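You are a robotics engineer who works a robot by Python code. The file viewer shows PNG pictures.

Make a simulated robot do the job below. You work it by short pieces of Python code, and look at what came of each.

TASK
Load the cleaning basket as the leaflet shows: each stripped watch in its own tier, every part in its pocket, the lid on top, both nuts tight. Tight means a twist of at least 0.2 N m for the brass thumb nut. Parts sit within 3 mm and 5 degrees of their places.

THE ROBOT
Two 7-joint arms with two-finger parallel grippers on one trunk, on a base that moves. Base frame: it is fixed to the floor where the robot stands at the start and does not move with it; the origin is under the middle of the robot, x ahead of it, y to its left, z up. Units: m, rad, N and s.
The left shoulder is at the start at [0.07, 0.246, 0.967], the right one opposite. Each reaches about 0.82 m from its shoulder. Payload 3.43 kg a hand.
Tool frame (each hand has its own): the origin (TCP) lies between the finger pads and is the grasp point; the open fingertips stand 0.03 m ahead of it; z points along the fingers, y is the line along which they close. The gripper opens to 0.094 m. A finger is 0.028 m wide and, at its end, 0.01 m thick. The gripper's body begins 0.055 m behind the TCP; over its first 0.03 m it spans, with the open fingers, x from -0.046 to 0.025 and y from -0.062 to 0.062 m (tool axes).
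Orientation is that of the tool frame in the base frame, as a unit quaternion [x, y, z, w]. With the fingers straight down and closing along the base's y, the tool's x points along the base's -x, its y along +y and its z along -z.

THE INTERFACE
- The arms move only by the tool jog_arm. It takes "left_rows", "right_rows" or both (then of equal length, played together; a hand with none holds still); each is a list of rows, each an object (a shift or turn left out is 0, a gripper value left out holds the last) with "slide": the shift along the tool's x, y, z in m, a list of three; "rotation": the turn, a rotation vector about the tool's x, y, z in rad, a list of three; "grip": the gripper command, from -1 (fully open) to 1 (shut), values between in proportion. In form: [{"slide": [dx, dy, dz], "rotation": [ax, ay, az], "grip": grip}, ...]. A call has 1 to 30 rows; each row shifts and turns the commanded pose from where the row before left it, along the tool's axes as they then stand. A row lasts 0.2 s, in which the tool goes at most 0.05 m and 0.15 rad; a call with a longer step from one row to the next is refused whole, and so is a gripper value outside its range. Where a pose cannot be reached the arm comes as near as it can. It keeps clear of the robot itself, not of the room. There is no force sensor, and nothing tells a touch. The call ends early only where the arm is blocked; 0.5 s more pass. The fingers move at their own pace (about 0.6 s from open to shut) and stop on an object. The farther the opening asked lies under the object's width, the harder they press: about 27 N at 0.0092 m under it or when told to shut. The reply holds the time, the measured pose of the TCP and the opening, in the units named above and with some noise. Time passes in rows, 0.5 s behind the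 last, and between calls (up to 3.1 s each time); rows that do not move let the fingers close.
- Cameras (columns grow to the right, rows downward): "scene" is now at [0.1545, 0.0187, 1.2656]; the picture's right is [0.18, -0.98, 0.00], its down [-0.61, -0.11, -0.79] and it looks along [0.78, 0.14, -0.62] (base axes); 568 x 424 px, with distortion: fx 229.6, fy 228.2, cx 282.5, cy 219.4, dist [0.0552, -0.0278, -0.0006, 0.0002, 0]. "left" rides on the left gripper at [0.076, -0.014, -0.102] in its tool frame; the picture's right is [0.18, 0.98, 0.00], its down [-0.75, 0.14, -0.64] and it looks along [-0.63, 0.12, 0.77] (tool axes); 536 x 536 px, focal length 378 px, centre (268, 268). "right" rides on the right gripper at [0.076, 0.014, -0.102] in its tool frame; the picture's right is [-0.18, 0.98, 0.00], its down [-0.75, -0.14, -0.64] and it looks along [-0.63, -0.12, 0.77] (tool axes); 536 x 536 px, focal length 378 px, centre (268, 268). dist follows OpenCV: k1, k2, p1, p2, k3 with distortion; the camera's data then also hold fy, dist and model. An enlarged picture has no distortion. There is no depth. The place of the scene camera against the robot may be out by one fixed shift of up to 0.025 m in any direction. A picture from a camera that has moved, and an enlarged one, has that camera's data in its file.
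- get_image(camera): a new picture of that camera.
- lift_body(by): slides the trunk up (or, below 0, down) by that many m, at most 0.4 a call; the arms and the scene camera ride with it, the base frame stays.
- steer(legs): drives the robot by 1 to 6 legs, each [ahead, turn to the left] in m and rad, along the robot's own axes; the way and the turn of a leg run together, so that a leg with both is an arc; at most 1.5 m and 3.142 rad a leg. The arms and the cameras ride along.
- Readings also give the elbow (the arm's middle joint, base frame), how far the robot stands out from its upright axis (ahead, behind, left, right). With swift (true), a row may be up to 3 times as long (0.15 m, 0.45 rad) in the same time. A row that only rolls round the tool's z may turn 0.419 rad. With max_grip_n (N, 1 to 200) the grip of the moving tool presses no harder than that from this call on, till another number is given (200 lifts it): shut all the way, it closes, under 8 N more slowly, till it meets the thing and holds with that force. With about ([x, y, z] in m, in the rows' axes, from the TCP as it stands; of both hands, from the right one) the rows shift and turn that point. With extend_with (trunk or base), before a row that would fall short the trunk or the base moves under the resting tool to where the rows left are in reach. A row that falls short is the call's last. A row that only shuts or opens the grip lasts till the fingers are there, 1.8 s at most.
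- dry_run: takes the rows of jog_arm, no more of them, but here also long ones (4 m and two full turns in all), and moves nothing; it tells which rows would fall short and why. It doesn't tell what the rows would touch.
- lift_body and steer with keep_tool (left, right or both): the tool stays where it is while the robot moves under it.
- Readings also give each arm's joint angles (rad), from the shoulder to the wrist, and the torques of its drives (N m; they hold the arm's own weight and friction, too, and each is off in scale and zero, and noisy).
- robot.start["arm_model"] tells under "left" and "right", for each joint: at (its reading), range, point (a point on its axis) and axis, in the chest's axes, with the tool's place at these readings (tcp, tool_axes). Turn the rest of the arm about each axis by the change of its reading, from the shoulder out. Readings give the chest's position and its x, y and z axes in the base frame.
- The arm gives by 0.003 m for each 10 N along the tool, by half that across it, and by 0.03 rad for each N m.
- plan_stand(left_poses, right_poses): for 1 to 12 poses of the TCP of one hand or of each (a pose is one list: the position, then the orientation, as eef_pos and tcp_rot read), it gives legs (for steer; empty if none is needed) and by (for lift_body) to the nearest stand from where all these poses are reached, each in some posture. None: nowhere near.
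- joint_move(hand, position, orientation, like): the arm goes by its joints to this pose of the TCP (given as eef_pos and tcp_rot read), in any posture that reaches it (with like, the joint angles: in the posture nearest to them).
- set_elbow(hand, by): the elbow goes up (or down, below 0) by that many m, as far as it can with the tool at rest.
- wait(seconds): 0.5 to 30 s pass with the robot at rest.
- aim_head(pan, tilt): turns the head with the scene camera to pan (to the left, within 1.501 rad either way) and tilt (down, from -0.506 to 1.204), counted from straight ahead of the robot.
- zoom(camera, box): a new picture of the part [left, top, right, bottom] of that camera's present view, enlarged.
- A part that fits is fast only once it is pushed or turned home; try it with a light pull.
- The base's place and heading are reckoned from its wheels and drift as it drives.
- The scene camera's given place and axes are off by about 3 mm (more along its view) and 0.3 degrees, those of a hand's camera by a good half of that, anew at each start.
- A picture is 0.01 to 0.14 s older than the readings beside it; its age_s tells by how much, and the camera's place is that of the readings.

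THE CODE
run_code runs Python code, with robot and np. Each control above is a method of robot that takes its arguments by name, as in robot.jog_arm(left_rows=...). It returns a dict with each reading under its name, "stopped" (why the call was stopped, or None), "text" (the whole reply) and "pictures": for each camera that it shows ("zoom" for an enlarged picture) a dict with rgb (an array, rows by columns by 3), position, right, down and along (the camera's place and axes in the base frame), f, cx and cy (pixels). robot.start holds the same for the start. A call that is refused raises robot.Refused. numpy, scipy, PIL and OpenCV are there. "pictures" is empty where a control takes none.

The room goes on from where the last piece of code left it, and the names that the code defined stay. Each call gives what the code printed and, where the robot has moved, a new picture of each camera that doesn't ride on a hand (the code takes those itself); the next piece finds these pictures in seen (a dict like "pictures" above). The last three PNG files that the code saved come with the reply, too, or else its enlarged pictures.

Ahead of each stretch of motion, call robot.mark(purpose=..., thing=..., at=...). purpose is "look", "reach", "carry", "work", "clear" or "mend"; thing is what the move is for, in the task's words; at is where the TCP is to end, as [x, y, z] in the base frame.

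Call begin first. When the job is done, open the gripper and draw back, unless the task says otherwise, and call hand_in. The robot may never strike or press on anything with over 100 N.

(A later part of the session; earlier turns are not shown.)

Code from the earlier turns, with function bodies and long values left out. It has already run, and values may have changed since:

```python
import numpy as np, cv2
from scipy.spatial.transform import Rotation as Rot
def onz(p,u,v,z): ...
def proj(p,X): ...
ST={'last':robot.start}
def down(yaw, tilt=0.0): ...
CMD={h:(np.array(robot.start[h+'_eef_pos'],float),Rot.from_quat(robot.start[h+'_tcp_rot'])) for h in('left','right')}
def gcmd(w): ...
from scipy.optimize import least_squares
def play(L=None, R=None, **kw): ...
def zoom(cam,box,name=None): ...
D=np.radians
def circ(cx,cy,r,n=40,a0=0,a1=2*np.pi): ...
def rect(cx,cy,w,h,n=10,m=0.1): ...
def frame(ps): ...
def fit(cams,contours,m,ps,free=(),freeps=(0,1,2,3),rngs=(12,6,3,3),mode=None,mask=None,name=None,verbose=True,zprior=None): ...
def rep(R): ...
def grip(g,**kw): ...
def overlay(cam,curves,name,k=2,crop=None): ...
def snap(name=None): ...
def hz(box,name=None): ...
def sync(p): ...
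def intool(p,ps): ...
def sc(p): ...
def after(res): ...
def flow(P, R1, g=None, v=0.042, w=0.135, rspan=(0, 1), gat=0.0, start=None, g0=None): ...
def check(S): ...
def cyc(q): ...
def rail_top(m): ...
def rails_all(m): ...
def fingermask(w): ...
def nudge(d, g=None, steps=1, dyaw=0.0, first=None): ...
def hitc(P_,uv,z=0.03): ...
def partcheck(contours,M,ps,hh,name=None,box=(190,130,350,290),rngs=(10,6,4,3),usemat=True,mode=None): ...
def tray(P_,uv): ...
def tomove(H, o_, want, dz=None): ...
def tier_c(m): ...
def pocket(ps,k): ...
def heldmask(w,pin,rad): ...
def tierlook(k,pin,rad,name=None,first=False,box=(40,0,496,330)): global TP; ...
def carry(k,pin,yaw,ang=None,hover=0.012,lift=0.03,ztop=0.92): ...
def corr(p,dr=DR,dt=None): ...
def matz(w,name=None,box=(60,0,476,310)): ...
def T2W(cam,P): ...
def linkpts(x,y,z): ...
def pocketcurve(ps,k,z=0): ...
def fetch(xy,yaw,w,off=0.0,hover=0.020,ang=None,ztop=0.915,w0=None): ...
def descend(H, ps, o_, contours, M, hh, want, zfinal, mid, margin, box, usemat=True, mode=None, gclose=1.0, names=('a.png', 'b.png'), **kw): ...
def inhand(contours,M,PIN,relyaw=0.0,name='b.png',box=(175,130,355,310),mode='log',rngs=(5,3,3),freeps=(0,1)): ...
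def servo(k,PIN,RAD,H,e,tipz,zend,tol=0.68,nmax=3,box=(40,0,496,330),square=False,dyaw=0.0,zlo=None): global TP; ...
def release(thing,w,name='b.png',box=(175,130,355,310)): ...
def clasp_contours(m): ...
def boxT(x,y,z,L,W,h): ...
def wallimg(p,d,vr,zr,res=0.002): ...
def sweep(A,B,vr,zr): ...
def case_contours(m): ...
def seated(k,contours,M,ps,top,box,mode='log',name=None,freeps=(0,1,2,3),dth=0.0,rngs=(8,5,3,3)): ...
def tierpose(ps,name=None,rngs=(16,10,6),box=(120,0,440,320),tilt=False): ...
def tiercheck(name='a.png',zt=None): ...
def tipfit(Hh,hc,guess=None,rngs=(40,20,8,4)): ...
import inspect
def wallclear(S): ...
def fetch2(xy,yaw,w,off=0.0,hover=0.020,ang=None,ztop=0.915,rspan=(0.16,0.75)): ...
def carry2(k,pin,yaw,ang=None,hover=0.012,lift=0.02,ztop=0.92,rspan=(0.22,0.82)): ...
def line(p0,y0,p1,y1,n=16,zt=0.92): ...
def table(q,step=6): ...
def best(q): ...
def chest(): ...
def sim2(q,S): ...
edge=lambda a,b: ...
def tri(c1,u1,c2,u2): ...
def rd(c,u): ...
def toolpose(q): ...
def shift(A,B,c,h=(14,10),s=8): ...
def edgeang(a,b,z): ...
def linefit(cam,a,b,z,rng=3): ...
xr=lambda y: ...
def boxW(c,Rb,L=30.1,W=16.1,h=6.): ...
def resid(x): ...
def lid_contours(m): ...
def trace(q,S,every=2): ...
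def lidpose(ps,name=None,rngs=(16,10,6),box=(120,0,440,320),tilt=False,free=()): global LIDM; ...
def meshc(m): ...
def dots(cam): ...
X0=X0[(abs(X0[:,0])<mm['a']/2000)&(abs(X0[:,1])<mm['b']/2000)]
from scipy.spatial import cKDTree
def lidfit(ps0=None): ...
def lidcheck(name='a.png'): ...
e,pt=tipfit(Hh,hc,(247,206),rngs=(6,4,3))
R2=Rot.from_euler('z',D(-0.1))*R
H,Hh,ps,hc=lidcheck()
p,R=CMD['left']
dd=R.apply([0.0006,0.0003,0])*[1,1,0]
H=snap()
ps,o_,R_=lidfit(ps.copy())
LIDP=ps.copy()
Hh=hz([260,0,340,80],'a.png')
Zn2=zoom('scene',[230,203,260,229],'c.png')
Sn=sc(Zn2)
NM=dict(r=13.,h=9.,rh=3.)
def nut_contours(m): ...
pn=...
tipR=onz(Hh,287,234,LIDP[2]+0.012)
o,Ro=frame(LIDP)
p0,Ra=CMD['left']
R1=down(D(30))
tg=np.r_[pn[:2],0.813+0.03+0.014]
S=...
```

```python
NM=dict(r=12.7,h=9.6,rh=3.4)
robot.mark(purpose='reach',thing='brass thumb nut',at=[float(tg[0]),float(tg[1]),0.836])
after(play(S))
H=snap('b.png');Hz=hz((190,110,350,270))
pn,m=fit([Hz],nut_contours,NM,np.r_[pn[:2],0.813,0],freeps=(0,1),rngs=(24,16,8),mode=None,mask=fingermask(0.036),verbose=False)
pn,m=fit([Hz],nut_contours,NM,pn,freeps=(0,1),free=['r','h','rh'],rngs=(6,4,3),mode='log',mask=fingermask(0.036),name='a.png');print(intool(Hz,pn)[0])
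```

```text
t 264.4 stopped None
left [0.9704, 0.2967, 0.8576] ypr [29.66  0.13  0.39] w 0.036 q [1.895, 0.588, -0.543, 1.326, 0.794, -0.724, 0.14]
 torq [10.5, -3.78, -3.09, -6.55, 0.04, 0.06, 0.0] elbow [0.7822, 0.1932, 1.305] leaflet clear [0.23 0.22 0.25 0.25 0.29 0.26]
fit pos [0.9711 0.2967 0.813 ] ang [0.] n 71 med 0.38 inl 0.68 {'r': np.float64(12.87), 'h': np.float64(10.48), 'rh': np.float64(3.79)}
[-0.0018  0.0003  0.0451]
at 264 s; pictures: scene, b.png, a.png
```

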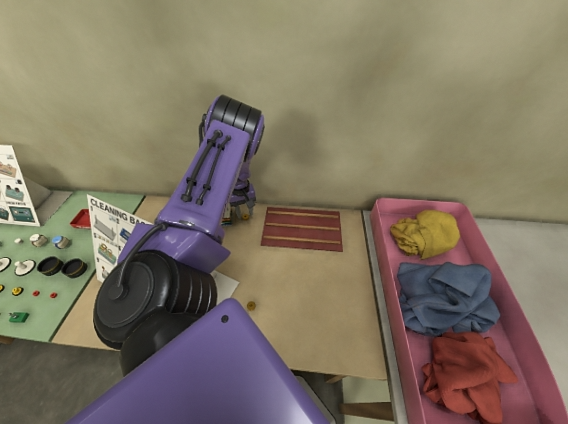

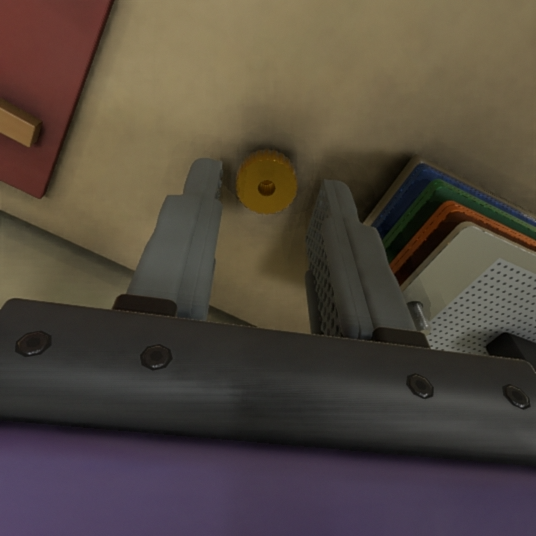

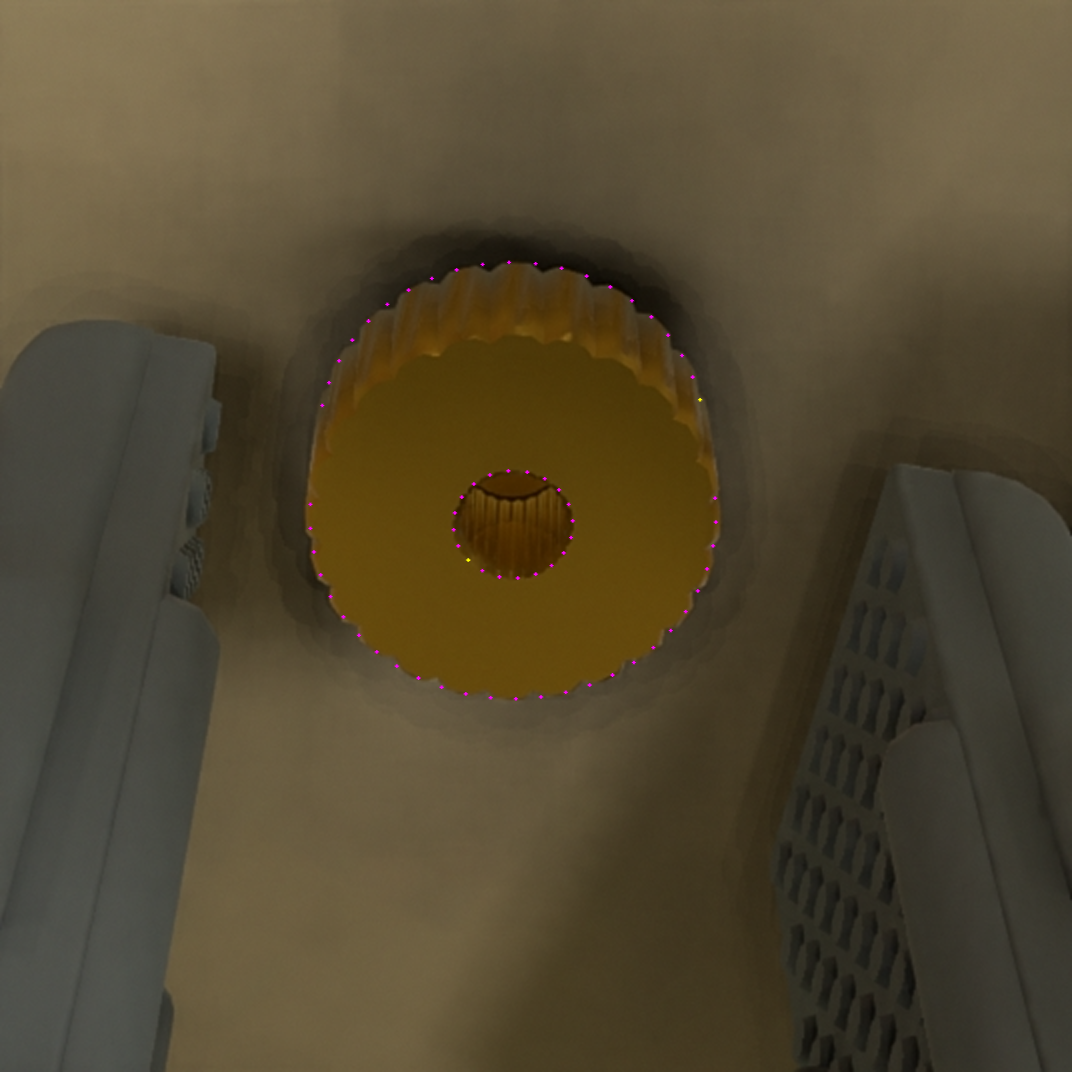

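```python
NM=dict(r=12.87,h=10.4,rh=3.79);Hz0=Hz;o_=intool(Hz,pn)[0]
sync(H);nudge(tomove(H,o_,[0,0,0.0215]),first=0.5,steps=2)
NB=(190,130,350,290)
def nutpose(guess,name=None,rngs=(12,8,4),freez=False,box=NB):
    H=snap();Hz=hz(box);mk=fingermask(ST['last']['left_width'])
    p,_=fit([Hz],nut_contours,NM,np.r_[guess[:3],0],freeps=(0,1),rngs=rngs,mode='log',mask=mk,verbose=False)
    p,_=fit([Hz],nut_contours,NM,p,freeps=(0,1,2) if freez else (0,1),rngs=(4,3),mode='log',mask=mk,name=name)
    o_=intool(Hz,p)[0];print('nut in tool',(o_*1000).round(2),'tool',H['tool'][0],rep(H['tool'][1]));return H,Hz,p,o_
H,Hz,pn2,o_=nutpose(pn,'a.png',freez=True)
H,Hz,pn2,o_=nutpose(pn,None)
```

```text
t 265.5 stopped None
left [0.9721, 0.2985, 0.8357] ypr [29.66  0.02  0.36] w 0.036 q [1.812, 0.613, -0.489, 1.26, 0.796, -0.712, 0.141]
 torq [10.52, -2.58, -2.85, -6.61, 0.08, 0.04, -0.01]
fit pos [0.9716 0.2956 0.8139] ang [0.] n 70 med 0.71 inl 0.56 {}
nut in tool [ 0.21 -0.24 21.13] tool [0.9718 0.2958 0.835 ] [29.7  -0.09  0.46]
fit pos [0.972  0.2959 0.813 ] ang [0.] n 67 med 0.72 inl 0.60 {}
nut in tool [-0.28 -0.14 22.03] tool [0.9718 0.2958 0.835 ] [29.7  -0.09  0.46]
at 265 s; pictures: scene, a.png
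```

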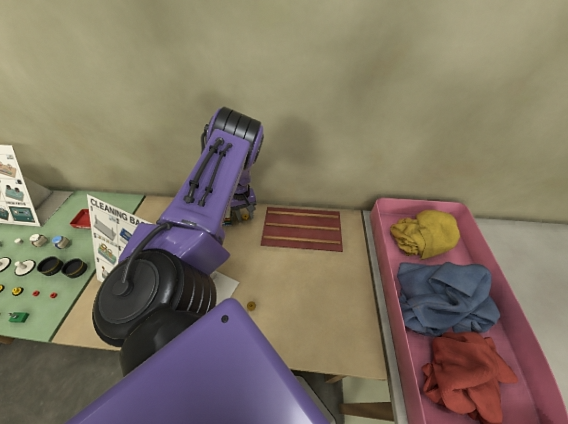

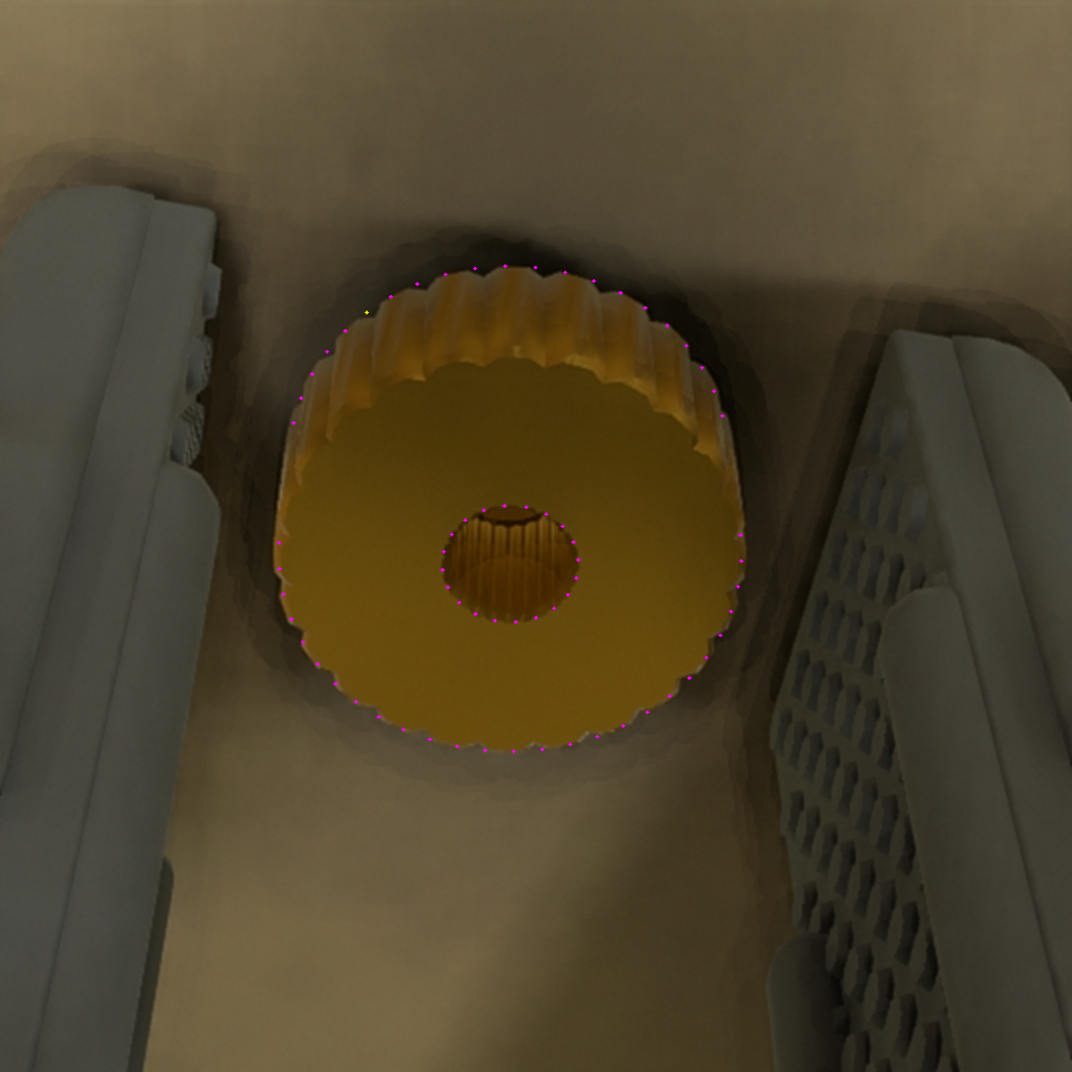

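```python
grip(1.0);print(ST['last']['left_width'])
H,Hz,pn2,o_=nutpose(np.r_[pn2[:2],0.8135],'a.png',rngs=(6,4));NIN=o_.copy()
Hw=snap('b.png')
Hq=hz((376,250,536,410),'c.png')
```

```text
t 266.0 stopped None
left [0.9723, 0.2985, 0.8354] ypr [29.66  0.13  0.39] w 0.0251 q [1.81, 0.614, -0.489, 1.258, 0.796, -0.712, 0.141]
0.0251
fit pos [0.9718 0.2962 0.8135] ang [0.] n 54 med 0.59 inl 0.65 {}
nut in tool [ 0.02  0.23 21.21] tool [0.9719 0.2958 0.8347] [29.71 -0.07  0.43]
at 266 s; pictures: scene, a.png, b.png, c.png
```

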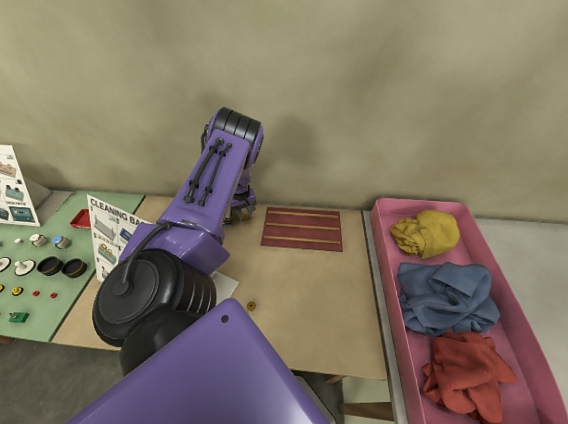

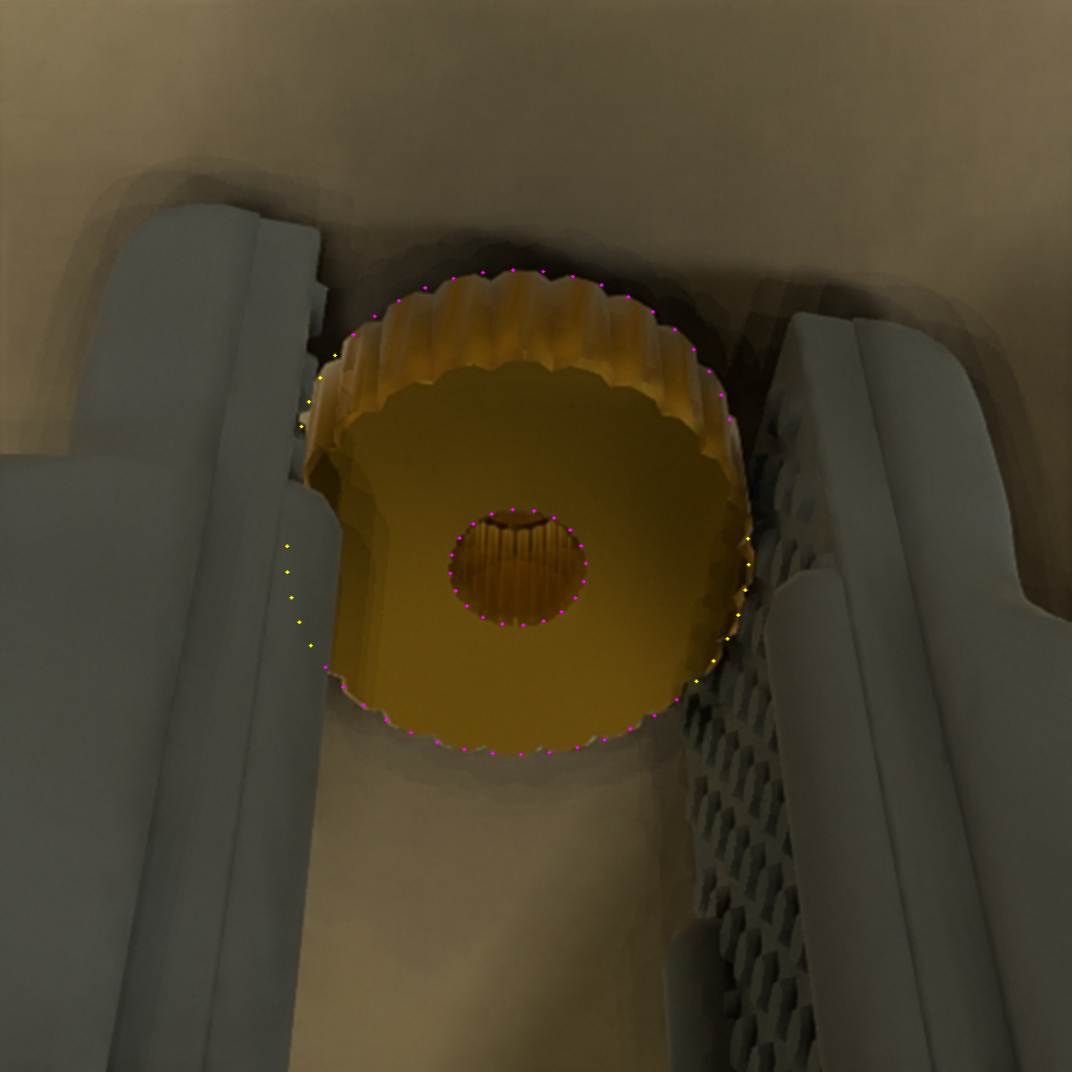

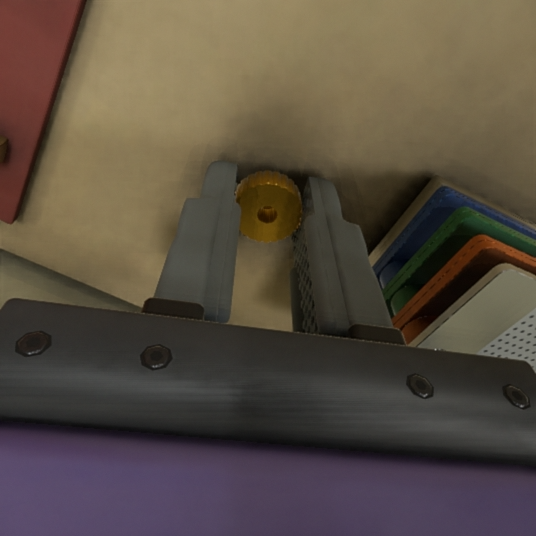

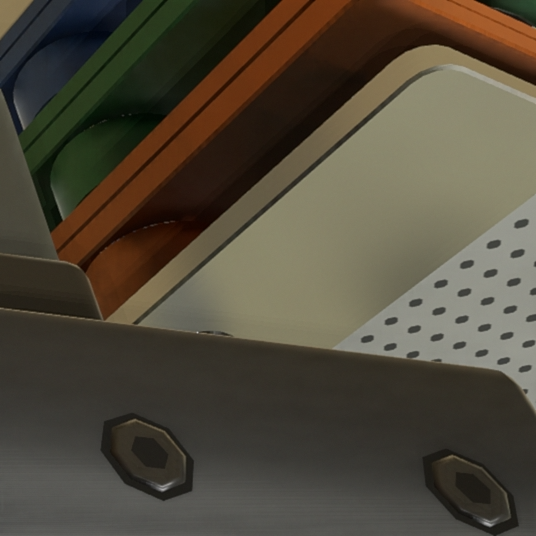

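```python
def lattice(v):
    best=max(np.linspace(0.0027,0.0034,1401),key=lambda p:abs(np.exp(2j*np.pi*v/p).mean()));ph=np.angle(np.exp(2j*np.pi*v/best).mean())/2/np.pi*best;return best,ph
(px,ox),(py,oy)=lattice(X0[:,0]),lattice(X0[:,1]);print(px,ox,py,oy,X0.min(0),X0.max(0))
gx=np.arange(-20,21)*px+ox;gy=np.arange(-15,16)*py+oy;gx=gx[abs(gx)<0.0475];gy=gy[abs(gy)<0.0315]
XL=np.array([[x,y,0] for x in gx for y in gy]);print(len(gx),len(gy),gx[[0,-1]],gy[[0,-1]])
POST={'thin':np.array([0.0578,0.0002,0.012]),'thick':np.array([-0.0602,0.0002,0.012])}
def postW(ps,k): o,Ro=frame(ps);return o+Ro@POST[k]
sync(H);p0,Ra=CMD['left'];R1=down(D(138));tg=postW(LIDP,'thin')+[0.002,0,0.068]
S=flow([p0+[0,0,0.03],[0.969,0.302,0.905],[0.964,0.33,0.934],tg],(R1,D(138-29.7)),rspan=(0.1,1.0))
for s in S[::2]: print(s[0].round(3),round(rep(s[1])[0]))
print(wallclear(S))
if check(S) and wallclear(S)>0.003:
    robot.mark(purpose='carry',thing='brass thumb nut',at=[float(tg[0]),float(tg[1]),0.900])
    after(play(S))
    H,Hz,pn2,o_=nutpose(H['tool'][0]*0+snap()['tool'][0]-[0,0,NIN[2]],'a.png',rngs=(8,4),freez=True,box=(190,100,350,260))
    Hw=snap('b.png')
```

```text
0.0030175 0.0008504479366309099 0.0030185 -8.935715409458438e-06 [-0.0445 -0.0303  0.    ] [0.0129 0.0302 0.    ]
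32 21 [-0.0474  0.0461] [-0.0302  0.0302]
[0.972 0.296 0.85 ] 30
[0.972 0.296 0.87 ] 44
[0.971 0.298 0.887] 59
[0.969 0.301 0.902] 73
[0.968 0.306 0.914] 88
[0.966 0.317 0.926] 103
[0.964 0.33  0.934] 117
[0.961 0.347 0.936] 132
[0.958 0.358 0.936] 138
-0.0008
sim q [ 1.994  0.481 -0.881  1.45   1.169 -0.964  1.8  ] min clear 0.218 elbow [0.773 0.177 1.34 ] rows 17
every row is in reach
at 266 s; pictures: scene
```

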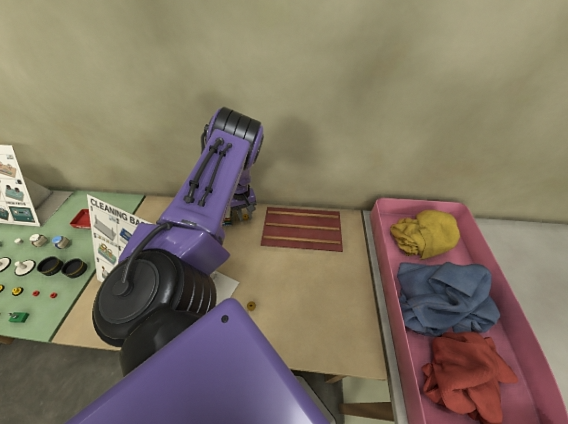

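```python
R1=down(D(125))
S=flow([p0+[0,0,0.03],[0.969,0.302,0.905],[0.964,0.33,0.934],tg],(R1,D(125-29.7)),rspan=(0.1,1.0))
print(wallclear(S))
if check(S) and wallclear(S)>0.005:
    robot.mark(purpose='carry',thing='brass thumb nut',at=[float(tg[0]),float(tg[1]),0.900])
    after(play(S))
    H,Hz,pn2,o_=nutpose(snap()['tool'][0]-[0,0,NIN[2]],'a.png',rngs=(8,4),freez=True,box=(190,100,350,260))
    Hw=snap('b.png')
```

```text
0.009
sim q [ 2.011  0.494 -0.869  1.45   1.133 -0.948  1.583] min clear 0.218 elbow [0.773 0.181 1.343] rows 15
every row is in reach
t 269.5 stopped None
left [0.9587, 0.3594, 0.9356] ypr [124.97   0.     0.26] w 0.0251 q [2.009, 0.499, -0.873, 1.447, 1.138, -0.953, 1.578]
 torq [10.03, -5.8, -6.05, -6.31, 0.13, -0.1, 0.05] elbow [0.772, 0.1814, 1.3417] leaflet clear [0.24 0.24 0.28 0.26 0.26 0.26]
fit pos [0.9582 0.3598 0.9142] ang [0.] n 55 med 0.39 inl 0.93 {}
nut in tool [-0.25  0.29 21.52] tool [0.9587 0.3598 0.9357] [125.05  -0.04   0.15]
at 270 s; pictures: scene, a.png, b.png
```

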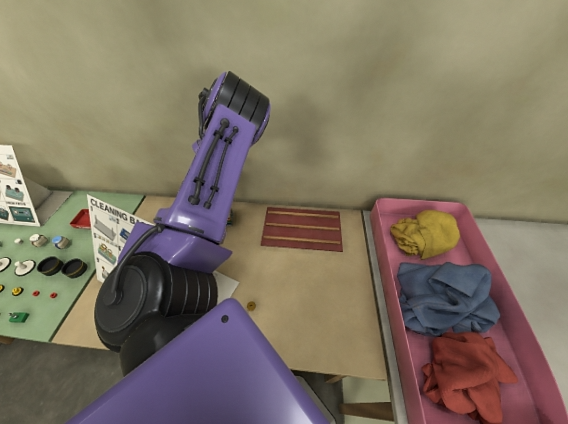

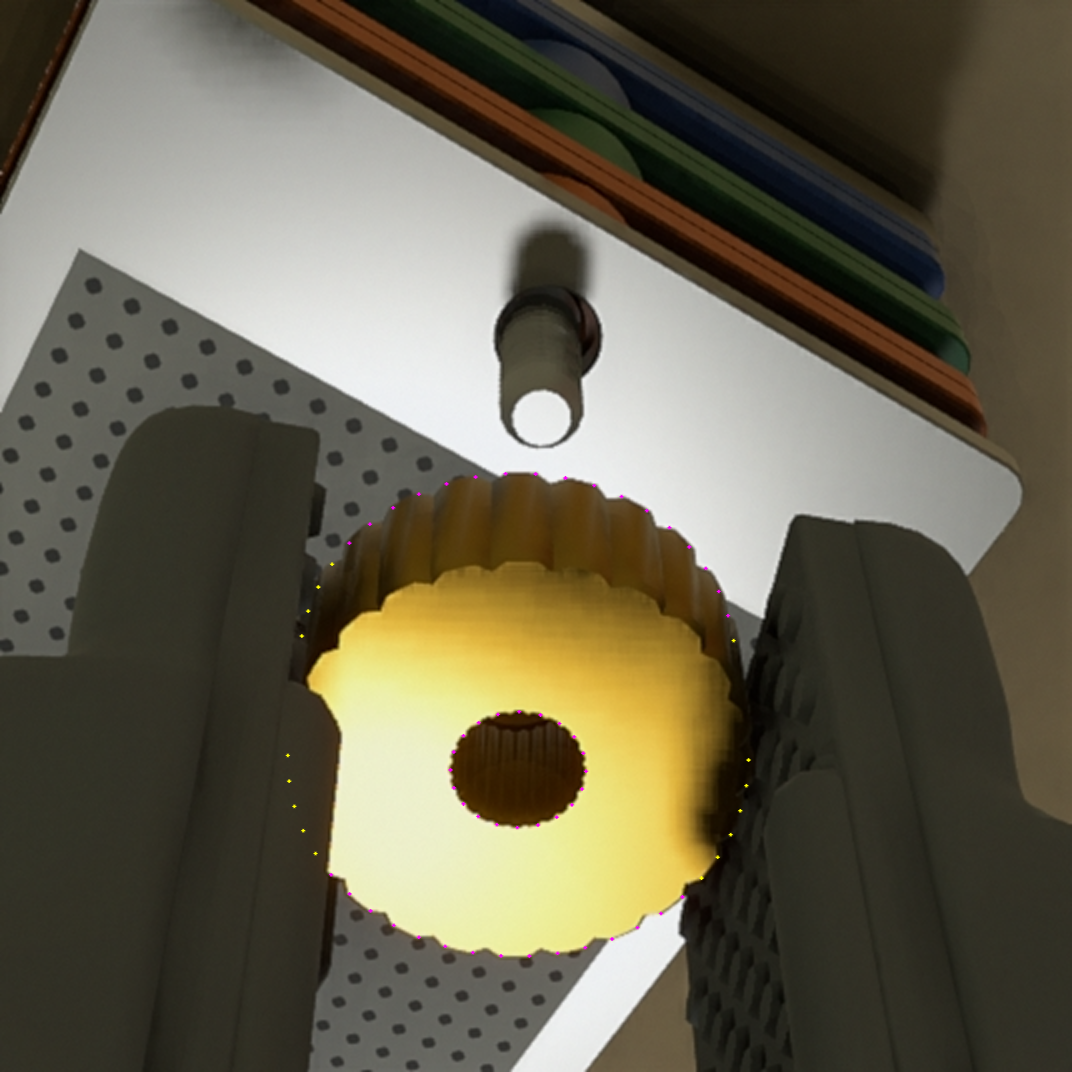

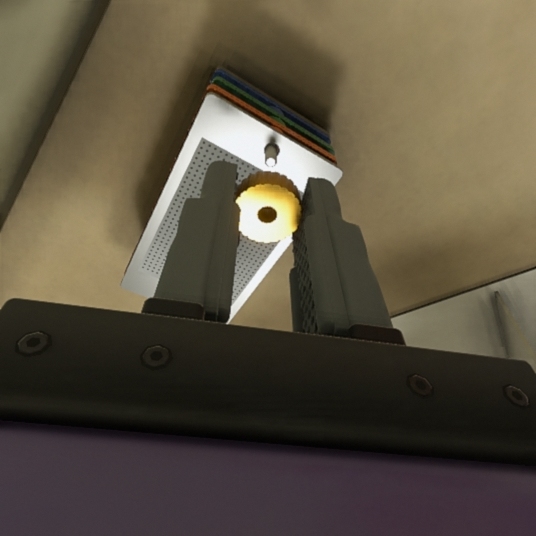

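```python
def dots(cam):
    g=cv2.cvtColor(cam['rgb'],cv2.COLOR_RGB2GRAY).astype(np.float32)+2;k=max(1,cam['f']/378)*0.75
    b=cv2.GaussianBlur(g,(0,0),0.8*k)/cv2.GaussianBlur(g,(0,0),3.5*k);n,lab,st,_=cv2.connectedComponentsWithStats((b<0.86).astype(np.uint8))
    out=[]
    for i in range(1,n):
        x,y,w_,h_,a=st[i]
        if 1.5*k*k<a<45*k*k and max(w_,h_)<9*k and a>0.55*w_*h_:
            m_=lab[y:y+h_,x:x+w_]==i;yy,xx=np.nonzero(m_);w=0.86-b[y:y+h_,x:x+w_][m_];out.append([x+(xx*w).sum()/w.sum(),y+(yy*w).sum()/w.sum()])
    return np.array(out)
def lidsee(ps0,name=None,box=(90,20,450,380),pin=None,search=0.006,H=None,verbose=True):
    H=snap() if H is None else H;Hz=hz(box);w=ST['last']['left_width'];mk=heldmask(w,pin,(0.013,0.013,0.012)) if pin is not None else fingermask(w)
    dd_=dots(Hz);T=cKDTree(dd_);ps=np.r_[ps0[:4],0,0]
    o,Ro=frame(ps);Xv=XL[mk(Hz,o+XL@Ro.T)]
    # coarse: the shift and turn that match most dots (the mesh's border breaks the ties)
    P=np.array([Ro.T@(onz(Hz,*u,ps[2])-o) for u in dd_])[:,:2];P=P[(abs(P[:,0])<0.06)&(abs(P[:,1])<0.042)];TL=cKDTree(XL[:,:2]);cand=[]
    for da in D(np.arange(-3,3.1,0.5)):
        Q=P@np.array([[np.cos(da),-np.sin(da)],[np.sin(da),np.cos(da)]])
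        for sx in np.arange(-search,search+1e-6,0.0005):
            for sy in np.arange(-search,search+1e-6,0.0005):
                d_=TL.query(Q-[sx,sy])[0];cand.append((np.exp(-(d_/0.0007)**2).sum(),da,sx,sy))
    cand.sort(reverse=True);sols=[]
    for sc_,da,sx,sy in cand[:40]:
        p=ps.copy();p[3]+=da;p[:3]=o+frame(p)[1]@[sx,sy,0]
        if any(np.linalg.norm(p[:2]-s_[1][:2])<0.0012 and abs(p[3]-s_[1][3])<D(1.2) for s_ in sols): continue
        for thr in(3,2,1.2):
            o2,R2=frame(p);d_,ii=T.query(proj(Hz,o2+XL@R2.T));k=d_<thr
            if k.sum()<12: break
            def res(x):
                o3,R3=frame(x/1000);return np.r_[(proj(Hz,o3+XL[k]@R3.T)-dd_[ii[k]]).ravel(),x[4:]/3]
            s=least_squares(res,p*1000,loss='cauchy',f_scale=0.3);p=s.x/1000
        else: sols.append((int(k.sum()),p,np.median(abs(s.fun))))
    sols.sort(key=lambda s_:-s_[0]);n,p,md=sols[0]
    if verbose: print('dots',[s_[0] for s_ in sols[:4]],'med %.2f'%md,'lid',p[:3].round(4),np.degrees(p[3:]).round(2))
    if name:
        o2,R2=frame(p);overlay(Hz,[o2+XL@R2.T,o2+np.c_[rect(0,0,136,76,40)[0],np.zeros(160)]/1000@R2.T],name)
    return H,p
H,lp=lidsee(np.r_[LIDP[:3]+[0.003,0,0],LIDP[3]],'a.png',pin=NIN)
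Hq=hz((240,120,300,180));pt,_=fit([Hq],lambda m:[circ(0,0,2.0,36)+(0,0,0)],{},np.r_[onz(Hq,(540/2/3.35+190-240)*536/60,(417/2/3.35+100-120)*536/60,lp[2]+0.012),0],freeps=(0,1),rngs=(10,5,3),mode='log',name='b.png')
o,Ro=frame(lp);print('thin tip in lid',(Ro.T@(pt[:3]-o)*1000).round(2),'in tool',(intool(Hq,pt)[0]*1000).round(2))
```

```text
dots [120, 120, 120, 116] med 0.04 lid [0.9424 0.4114 0.8574] [15.45 -0.1   0.  ]
fit pos [0.9572 0.3582 0.8694] ang [0.] n 38 med 0.33 inl 1.00 {}
thin tip in lid [55.25 -0.01 12.  ] in tool [ 0.52  1.97 66.28]
at 270 s; pictures: a.png, b.png
```

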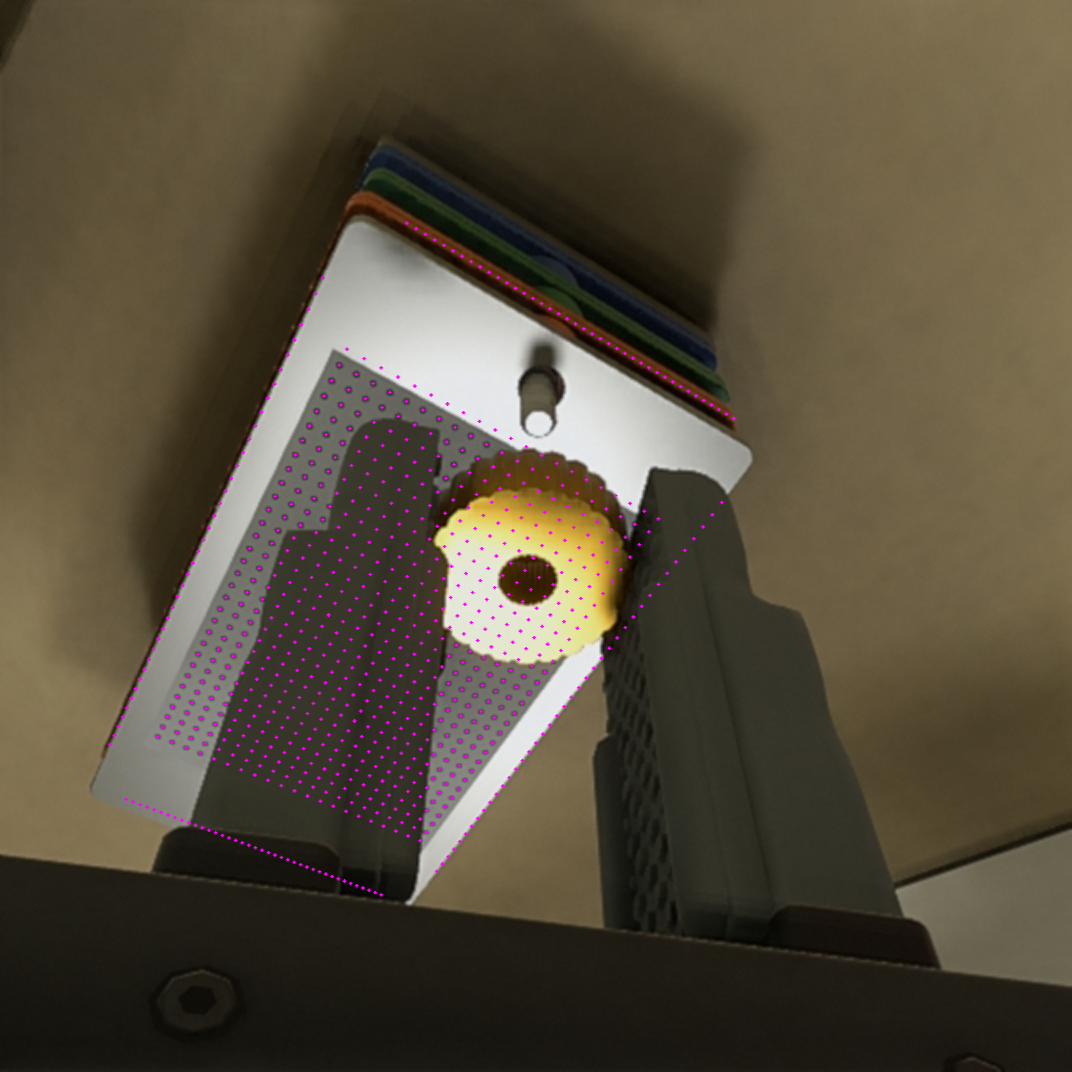

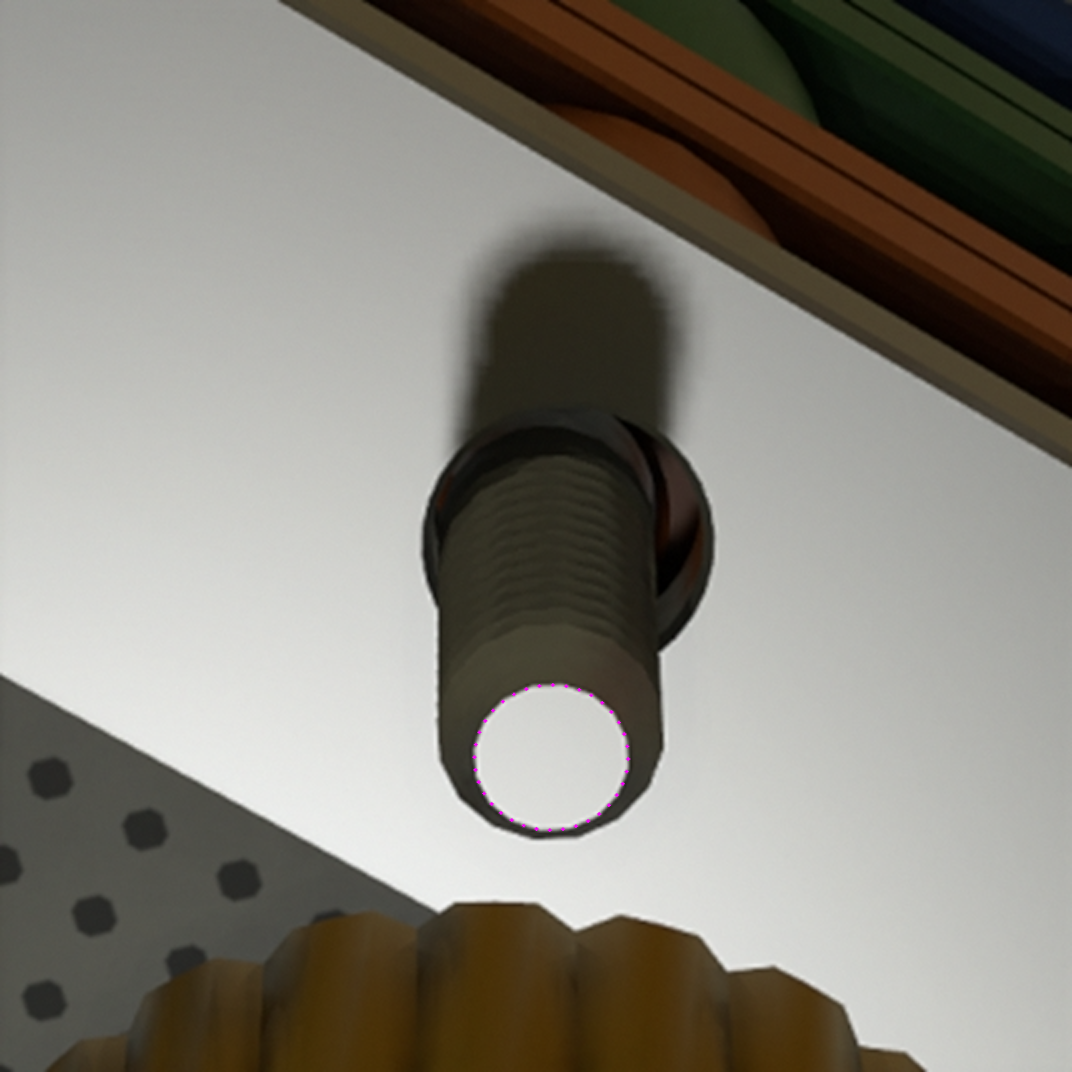

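```python
XL=np.array([[x,y,0] for x in (np.arange(32)-15.5)*0.003 for y in (np.arange(21)-10)*0.003])
def lidsee(ps0,name=None,box=(90,20,450,380),pin=None,search=0.005,H=None,verbose=True,arange=3):
    H=snap() if H is None else H;Hz=hz(box);w=ST['last']['left_width'];mk=heldmask(w,pin,(0.013,0.013,0.012)) if pin is not None else fingermask(w)
    dd_=dots(Hz);T=cKDTree(dd_);ps=np.r_[ps0[:4],0,0];o,Ro=frame(ps)
    P=np.array([Ro.T@(onz(Hz,*u,ps[2])-o) for u in dd_])[:,:2];P=P[(abs(P[:,0])<0.06)&(abs(P[:,1])<0.045)];TL=cKDTree(XL[:,:2]);cand=[]
    for da in D(np.arange(-arange,arange+.1,0.5)):
        Q=P@np.array([[np.cos(da),-np.sin(da)],[np.sin(da),np.cos(da)]]);Q0=Q-Q.mean(0)+P.mean(0)
        for sx in np.arange(-0.0015,0.0014,0.0005):
            for sy in np.arange(-0.0015,0.0014,0.0005):
                cand.append((np.cos(2*np.pi*(Q[:,0]-sx-0.0015)/0.003).sum()+np.cos(2*np.pi*(Q[:,1]-sy)/0.003).sum(),da,sx,sy))
    _,da,sx,sy=max(cand);p=ps.copy();p[3]+=da;p[:3]=o+frame(p)[1]@[sx,sy,0]
    XW=np.array([[x,y,0] for x in (np.arange(40)-19.5)*0.003 for y in (np.arange(29)-14)*0.003])
    def refine(p,X,thrs):
        for thr in thrs:
            o2,R2=frame(p);d_,ii=T.query(proj(Hz,o2+X@R2.T));k=d_<thr
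            def res(x):
                o3,R3=frame(x/1000);return np.r_[(proj(Hz,o3+X[k]@R3.T)-dd_[ii[k]]).ravel(),x[4:]/3]
            s=least_squares(res,p*1000,loss='cauchy',f_scale=0.3);p=s.x/1000
        return p,k,np.median(abs(s.fun))
    p,k,md=refine(p,XW,(2.5,2,1.5,1.0));o2,R2=frame(p);U=proj(Hz,o2+XW@R2.T)
    vis=mk(Hz,o2+XW@R2.T)&(U.min(1)>4)&(U.max(1)<531);sc_=[]
    n_=int(round(search/0.003))+1
    for i in range(-n_,n_+1):
        for j in range(-n_,n_+1):
            ins=(abs(XW[:,0]-i*0.003)<0.048)&(abs(XW[:,1]-j*0.003)<0.032);q_=o2+R2@[i*0.003,j*0.003,0]
            sc_.append((3*(k&ins).sum()-(vis&ins&~k).sum()-0.3*np.linalg.norm(q_[:2]-ps0[:2])*1000,i,j))
    sc_.sort(reverse=True);p[:3]=o2+R2@[sc_[0][1]*0.003,sc_[0][2]*0.003,0];p,k,md=refine(p,XL,(1.0,))
    if verbose: print('dots',k.sum(),'lead %.1f'%(sc_[0][0]-sc_[1][0]),'med %.2f'%md,'lid',p[:3].round(4),np.degrees(p[3:]).round(2))
    if name:
        o2,R2=frame(p);overlay(Hz,[o2+XL[k]@R2.T,o2+np.c_[rect(0,0,136,76,40)[0],np.zeros(160)]/1000@R2.T],name)
    return H,p
H,lp=lidsee(lp,None,pin=NIN)
o,Ro=frame(lp)
for h_ in (0.011,0.012,0.013):
    c=onz(Hq,552/2-.25,757/2-.25,lp[2]+h_);print(h_,(Ro.T@(c-o)*1000).round(2))
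POST={'thin':np.array([0.0587,0.0,0.012]),'thick':np.array([-0.0592,0.0002,0.012])}
NIN=np.array([-0.0001,0.00025,0.0214])
def nuterr(H,lp,k):
    t,R=H['tool'];o_=R.inv().apply(postW(lp,k)-t);e=postW(lp,k)-t-R.apply(NIN);print('post-nut xy',(e[:2]*1000).round(2),'tip below nut top %.2f'%(-e[2]*1000),'tilt',rep(R)[1:]);return e
e=nuterr(H,lp,'thin')
if np.linalg.norm(e[:2])<0.005:
    sync(H);nudge(np.r_[e[:2],e[2]+0.0168],first=0.5,steps=2)
    H,lp=lidsee(lp,'a.png',pin=NIN);e=nuterr(H,lp,'thin')
```

```text
dots 119 lead 3.1 med 0.04 lid [0.9411 0.4172 0.8585] [15.45 -0.11 -0.  ]
0.011 [61.23 -0.25 11.  ]
0.012 [61.62 -0.01 12.  ]
0.013 [62.    0.23 13.  ]
post-nut xy [-1.59  0.92] tip below nut top 43.80 tilt [-0.04  0.15]
t 270.6 stopped None
left [0.9564, 0.3605, 0.9089] ypr [124.97   0.11   0.2 ] w 0.0251 q [1.946, 0.539, -0.817, 1.407, 1.14, -0.911, 1.56]
 torq [9.51, -5.09, -5.36, -6.27, 0.05, 0.03, 0.01]
dots 164 lead 2.6 med 0.04 lid [0.9419 0.4177 0.8578] [15.49 -0.3   0.01]
post-nut xy [-0.49 -0.28] tip below nut top 16.78 tilt [-0.1   0.31]
at 271 s; pictures: scene, a.png
```

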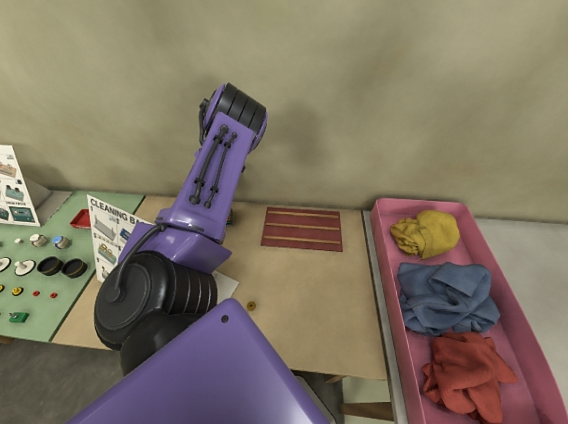

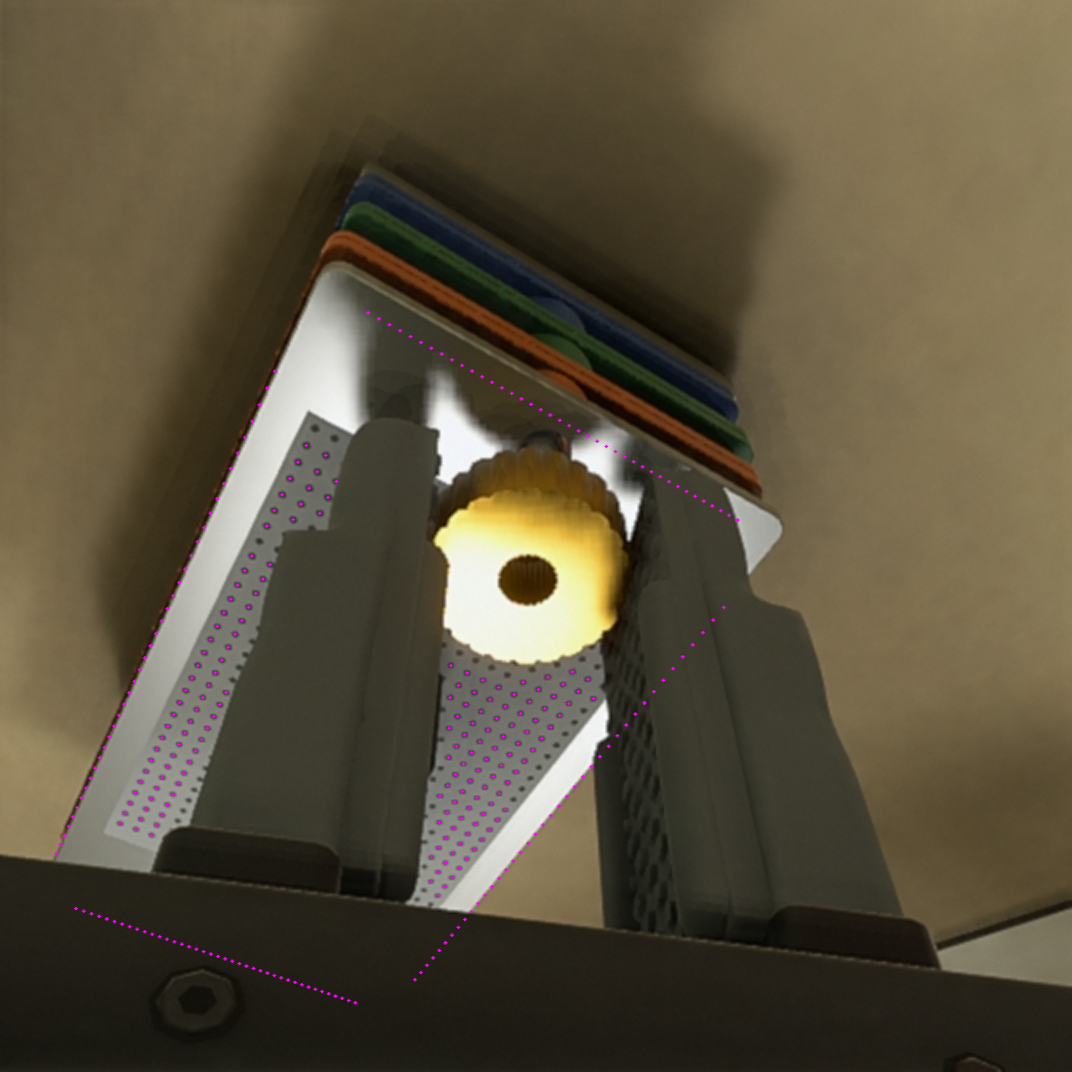

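```python
from scipy.ndimage import map_coordinates
src=inspect.getsource(lidsee)
a_=src.index("    vis=mk(");b_=src.index("    sc_.sort(")
new='''    sc_=[];n_=int(round(search/0.003))+1;G=np.log(Hz['rgb'].astype(float).mean(2)+6);Pm,Nm=rect(0,0,96,64,60,0.02)[:2];Pm=np.c_[Pm/1000,np.zeros(len(Pm))];Nm=np.c_[Nm,np.zeros(len(Nm))]
    for i in range(-n_,n_+1):
        for j in range(-n_,n_+1):
            q_=o2+R2@[i*0.003,j*0.003,0];A_=q_+(Pm+Nm*0.0005)@R2.T;B_=q_+(Pm-Nm*0.0005)@R2.T;ua,ub=proj(Hz,A_),proj(Hz,B_)
            v=mk(Hz,A_)&mk(Hz,B_)&(ua.min(1)>2)&(ua.max(1)<533);g_=abs(map_coordinates(G,ua.T[::-1],order=1)-map_coordinates(G,ub.T[::-1],order=1))
            sc_.append((np.minimum(g_[v],0.3).sum()/0.3-0.1*np.linalg.norm(q_[:2]-ps0[:2])*1000,i,j))
'''
exec(src[:a_]+new+src[b_:])
H,lp=lidsee(lp,'a.png',pin=NIN);e=nuterr(H,lp,'thin')
print(H['tool'][1].inv().apply(e)*1000)
```

```text
dots 135 lead 0.6 med 0.04 lid [0.9485 0.4165 0.8578] [15.48 -0.28  0.01]
post-nut xy [ 6.08 -1.56] tip below nut top 16.83 tilt [-0.1   0.31]
[ 4.7964 -4.1665 16.8024]
at 271 s; pictures: a.png
```

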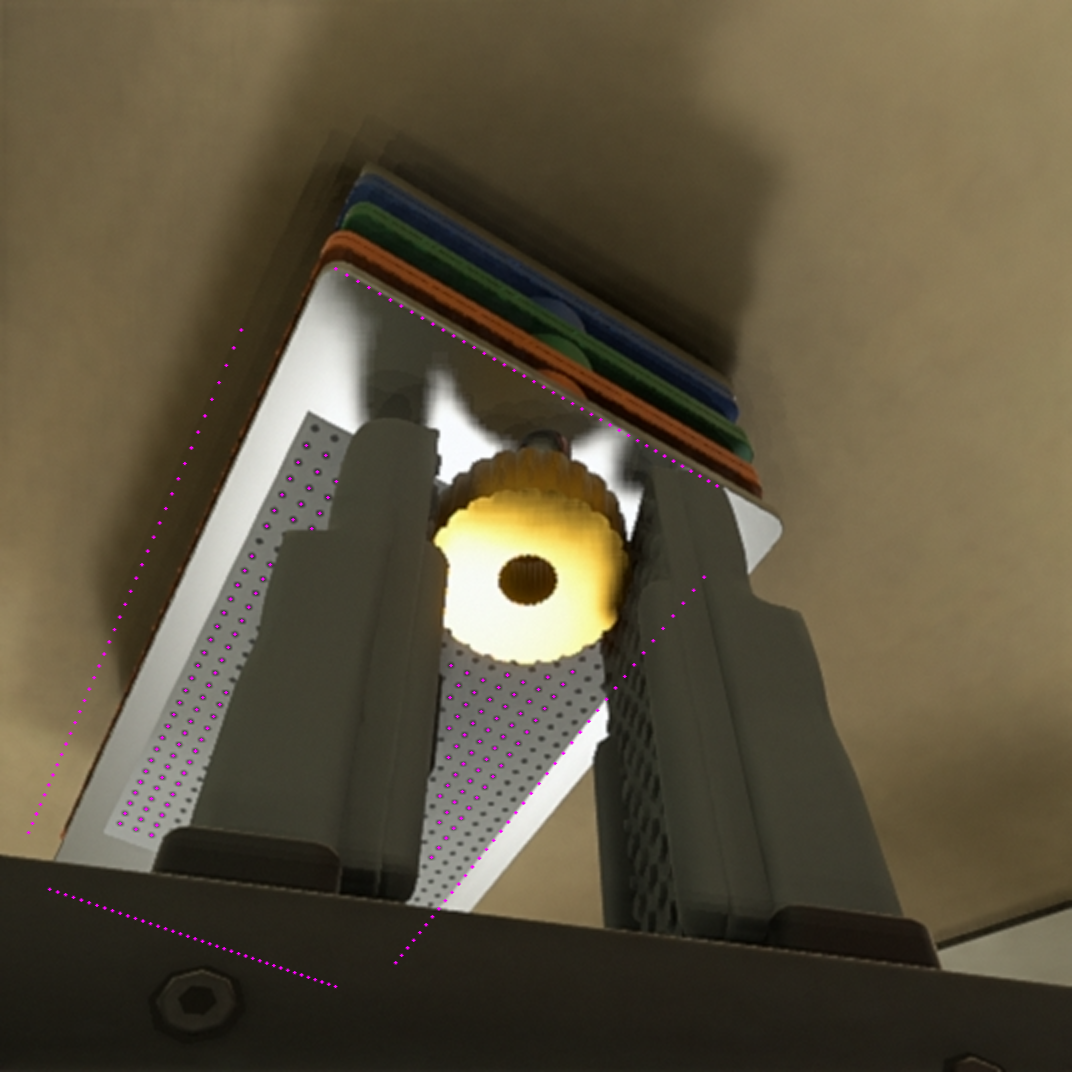

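```python
new2=new.replace("Pm,Nm=rect(0,0,96,64,60,0.02)[:2];","Pm,Nm=[np.vstack(z_) for z_ in zip(rect(0,0,96,64,60,0.02)[:2],rect(0,0,136,76,60,0.04)[:2])];")
LIDSRC=src[:a_]+new2+src[b_:];exec(LIDSRC)
H,lp=lidsee(np.r_[0.9427,0.4148,0.8578,D(15.48)],'a.png',pin=NIN);e=nuterr(H,lp,'thin')
print(H['tool'][1].inv().apply(e)*1000)
```

```text
dots 158 lead 0.9 med 0.04 lid [0.9451 0.4062 0.8578] [15.48 -0.31  0.01]
post-nut xy [  2.71 -11.83] tip below nut top 16.79 tilt [-0.1   0.31]
[11.2681  4.4973 16.796 ]
at 271 s; pictures: a.png
```

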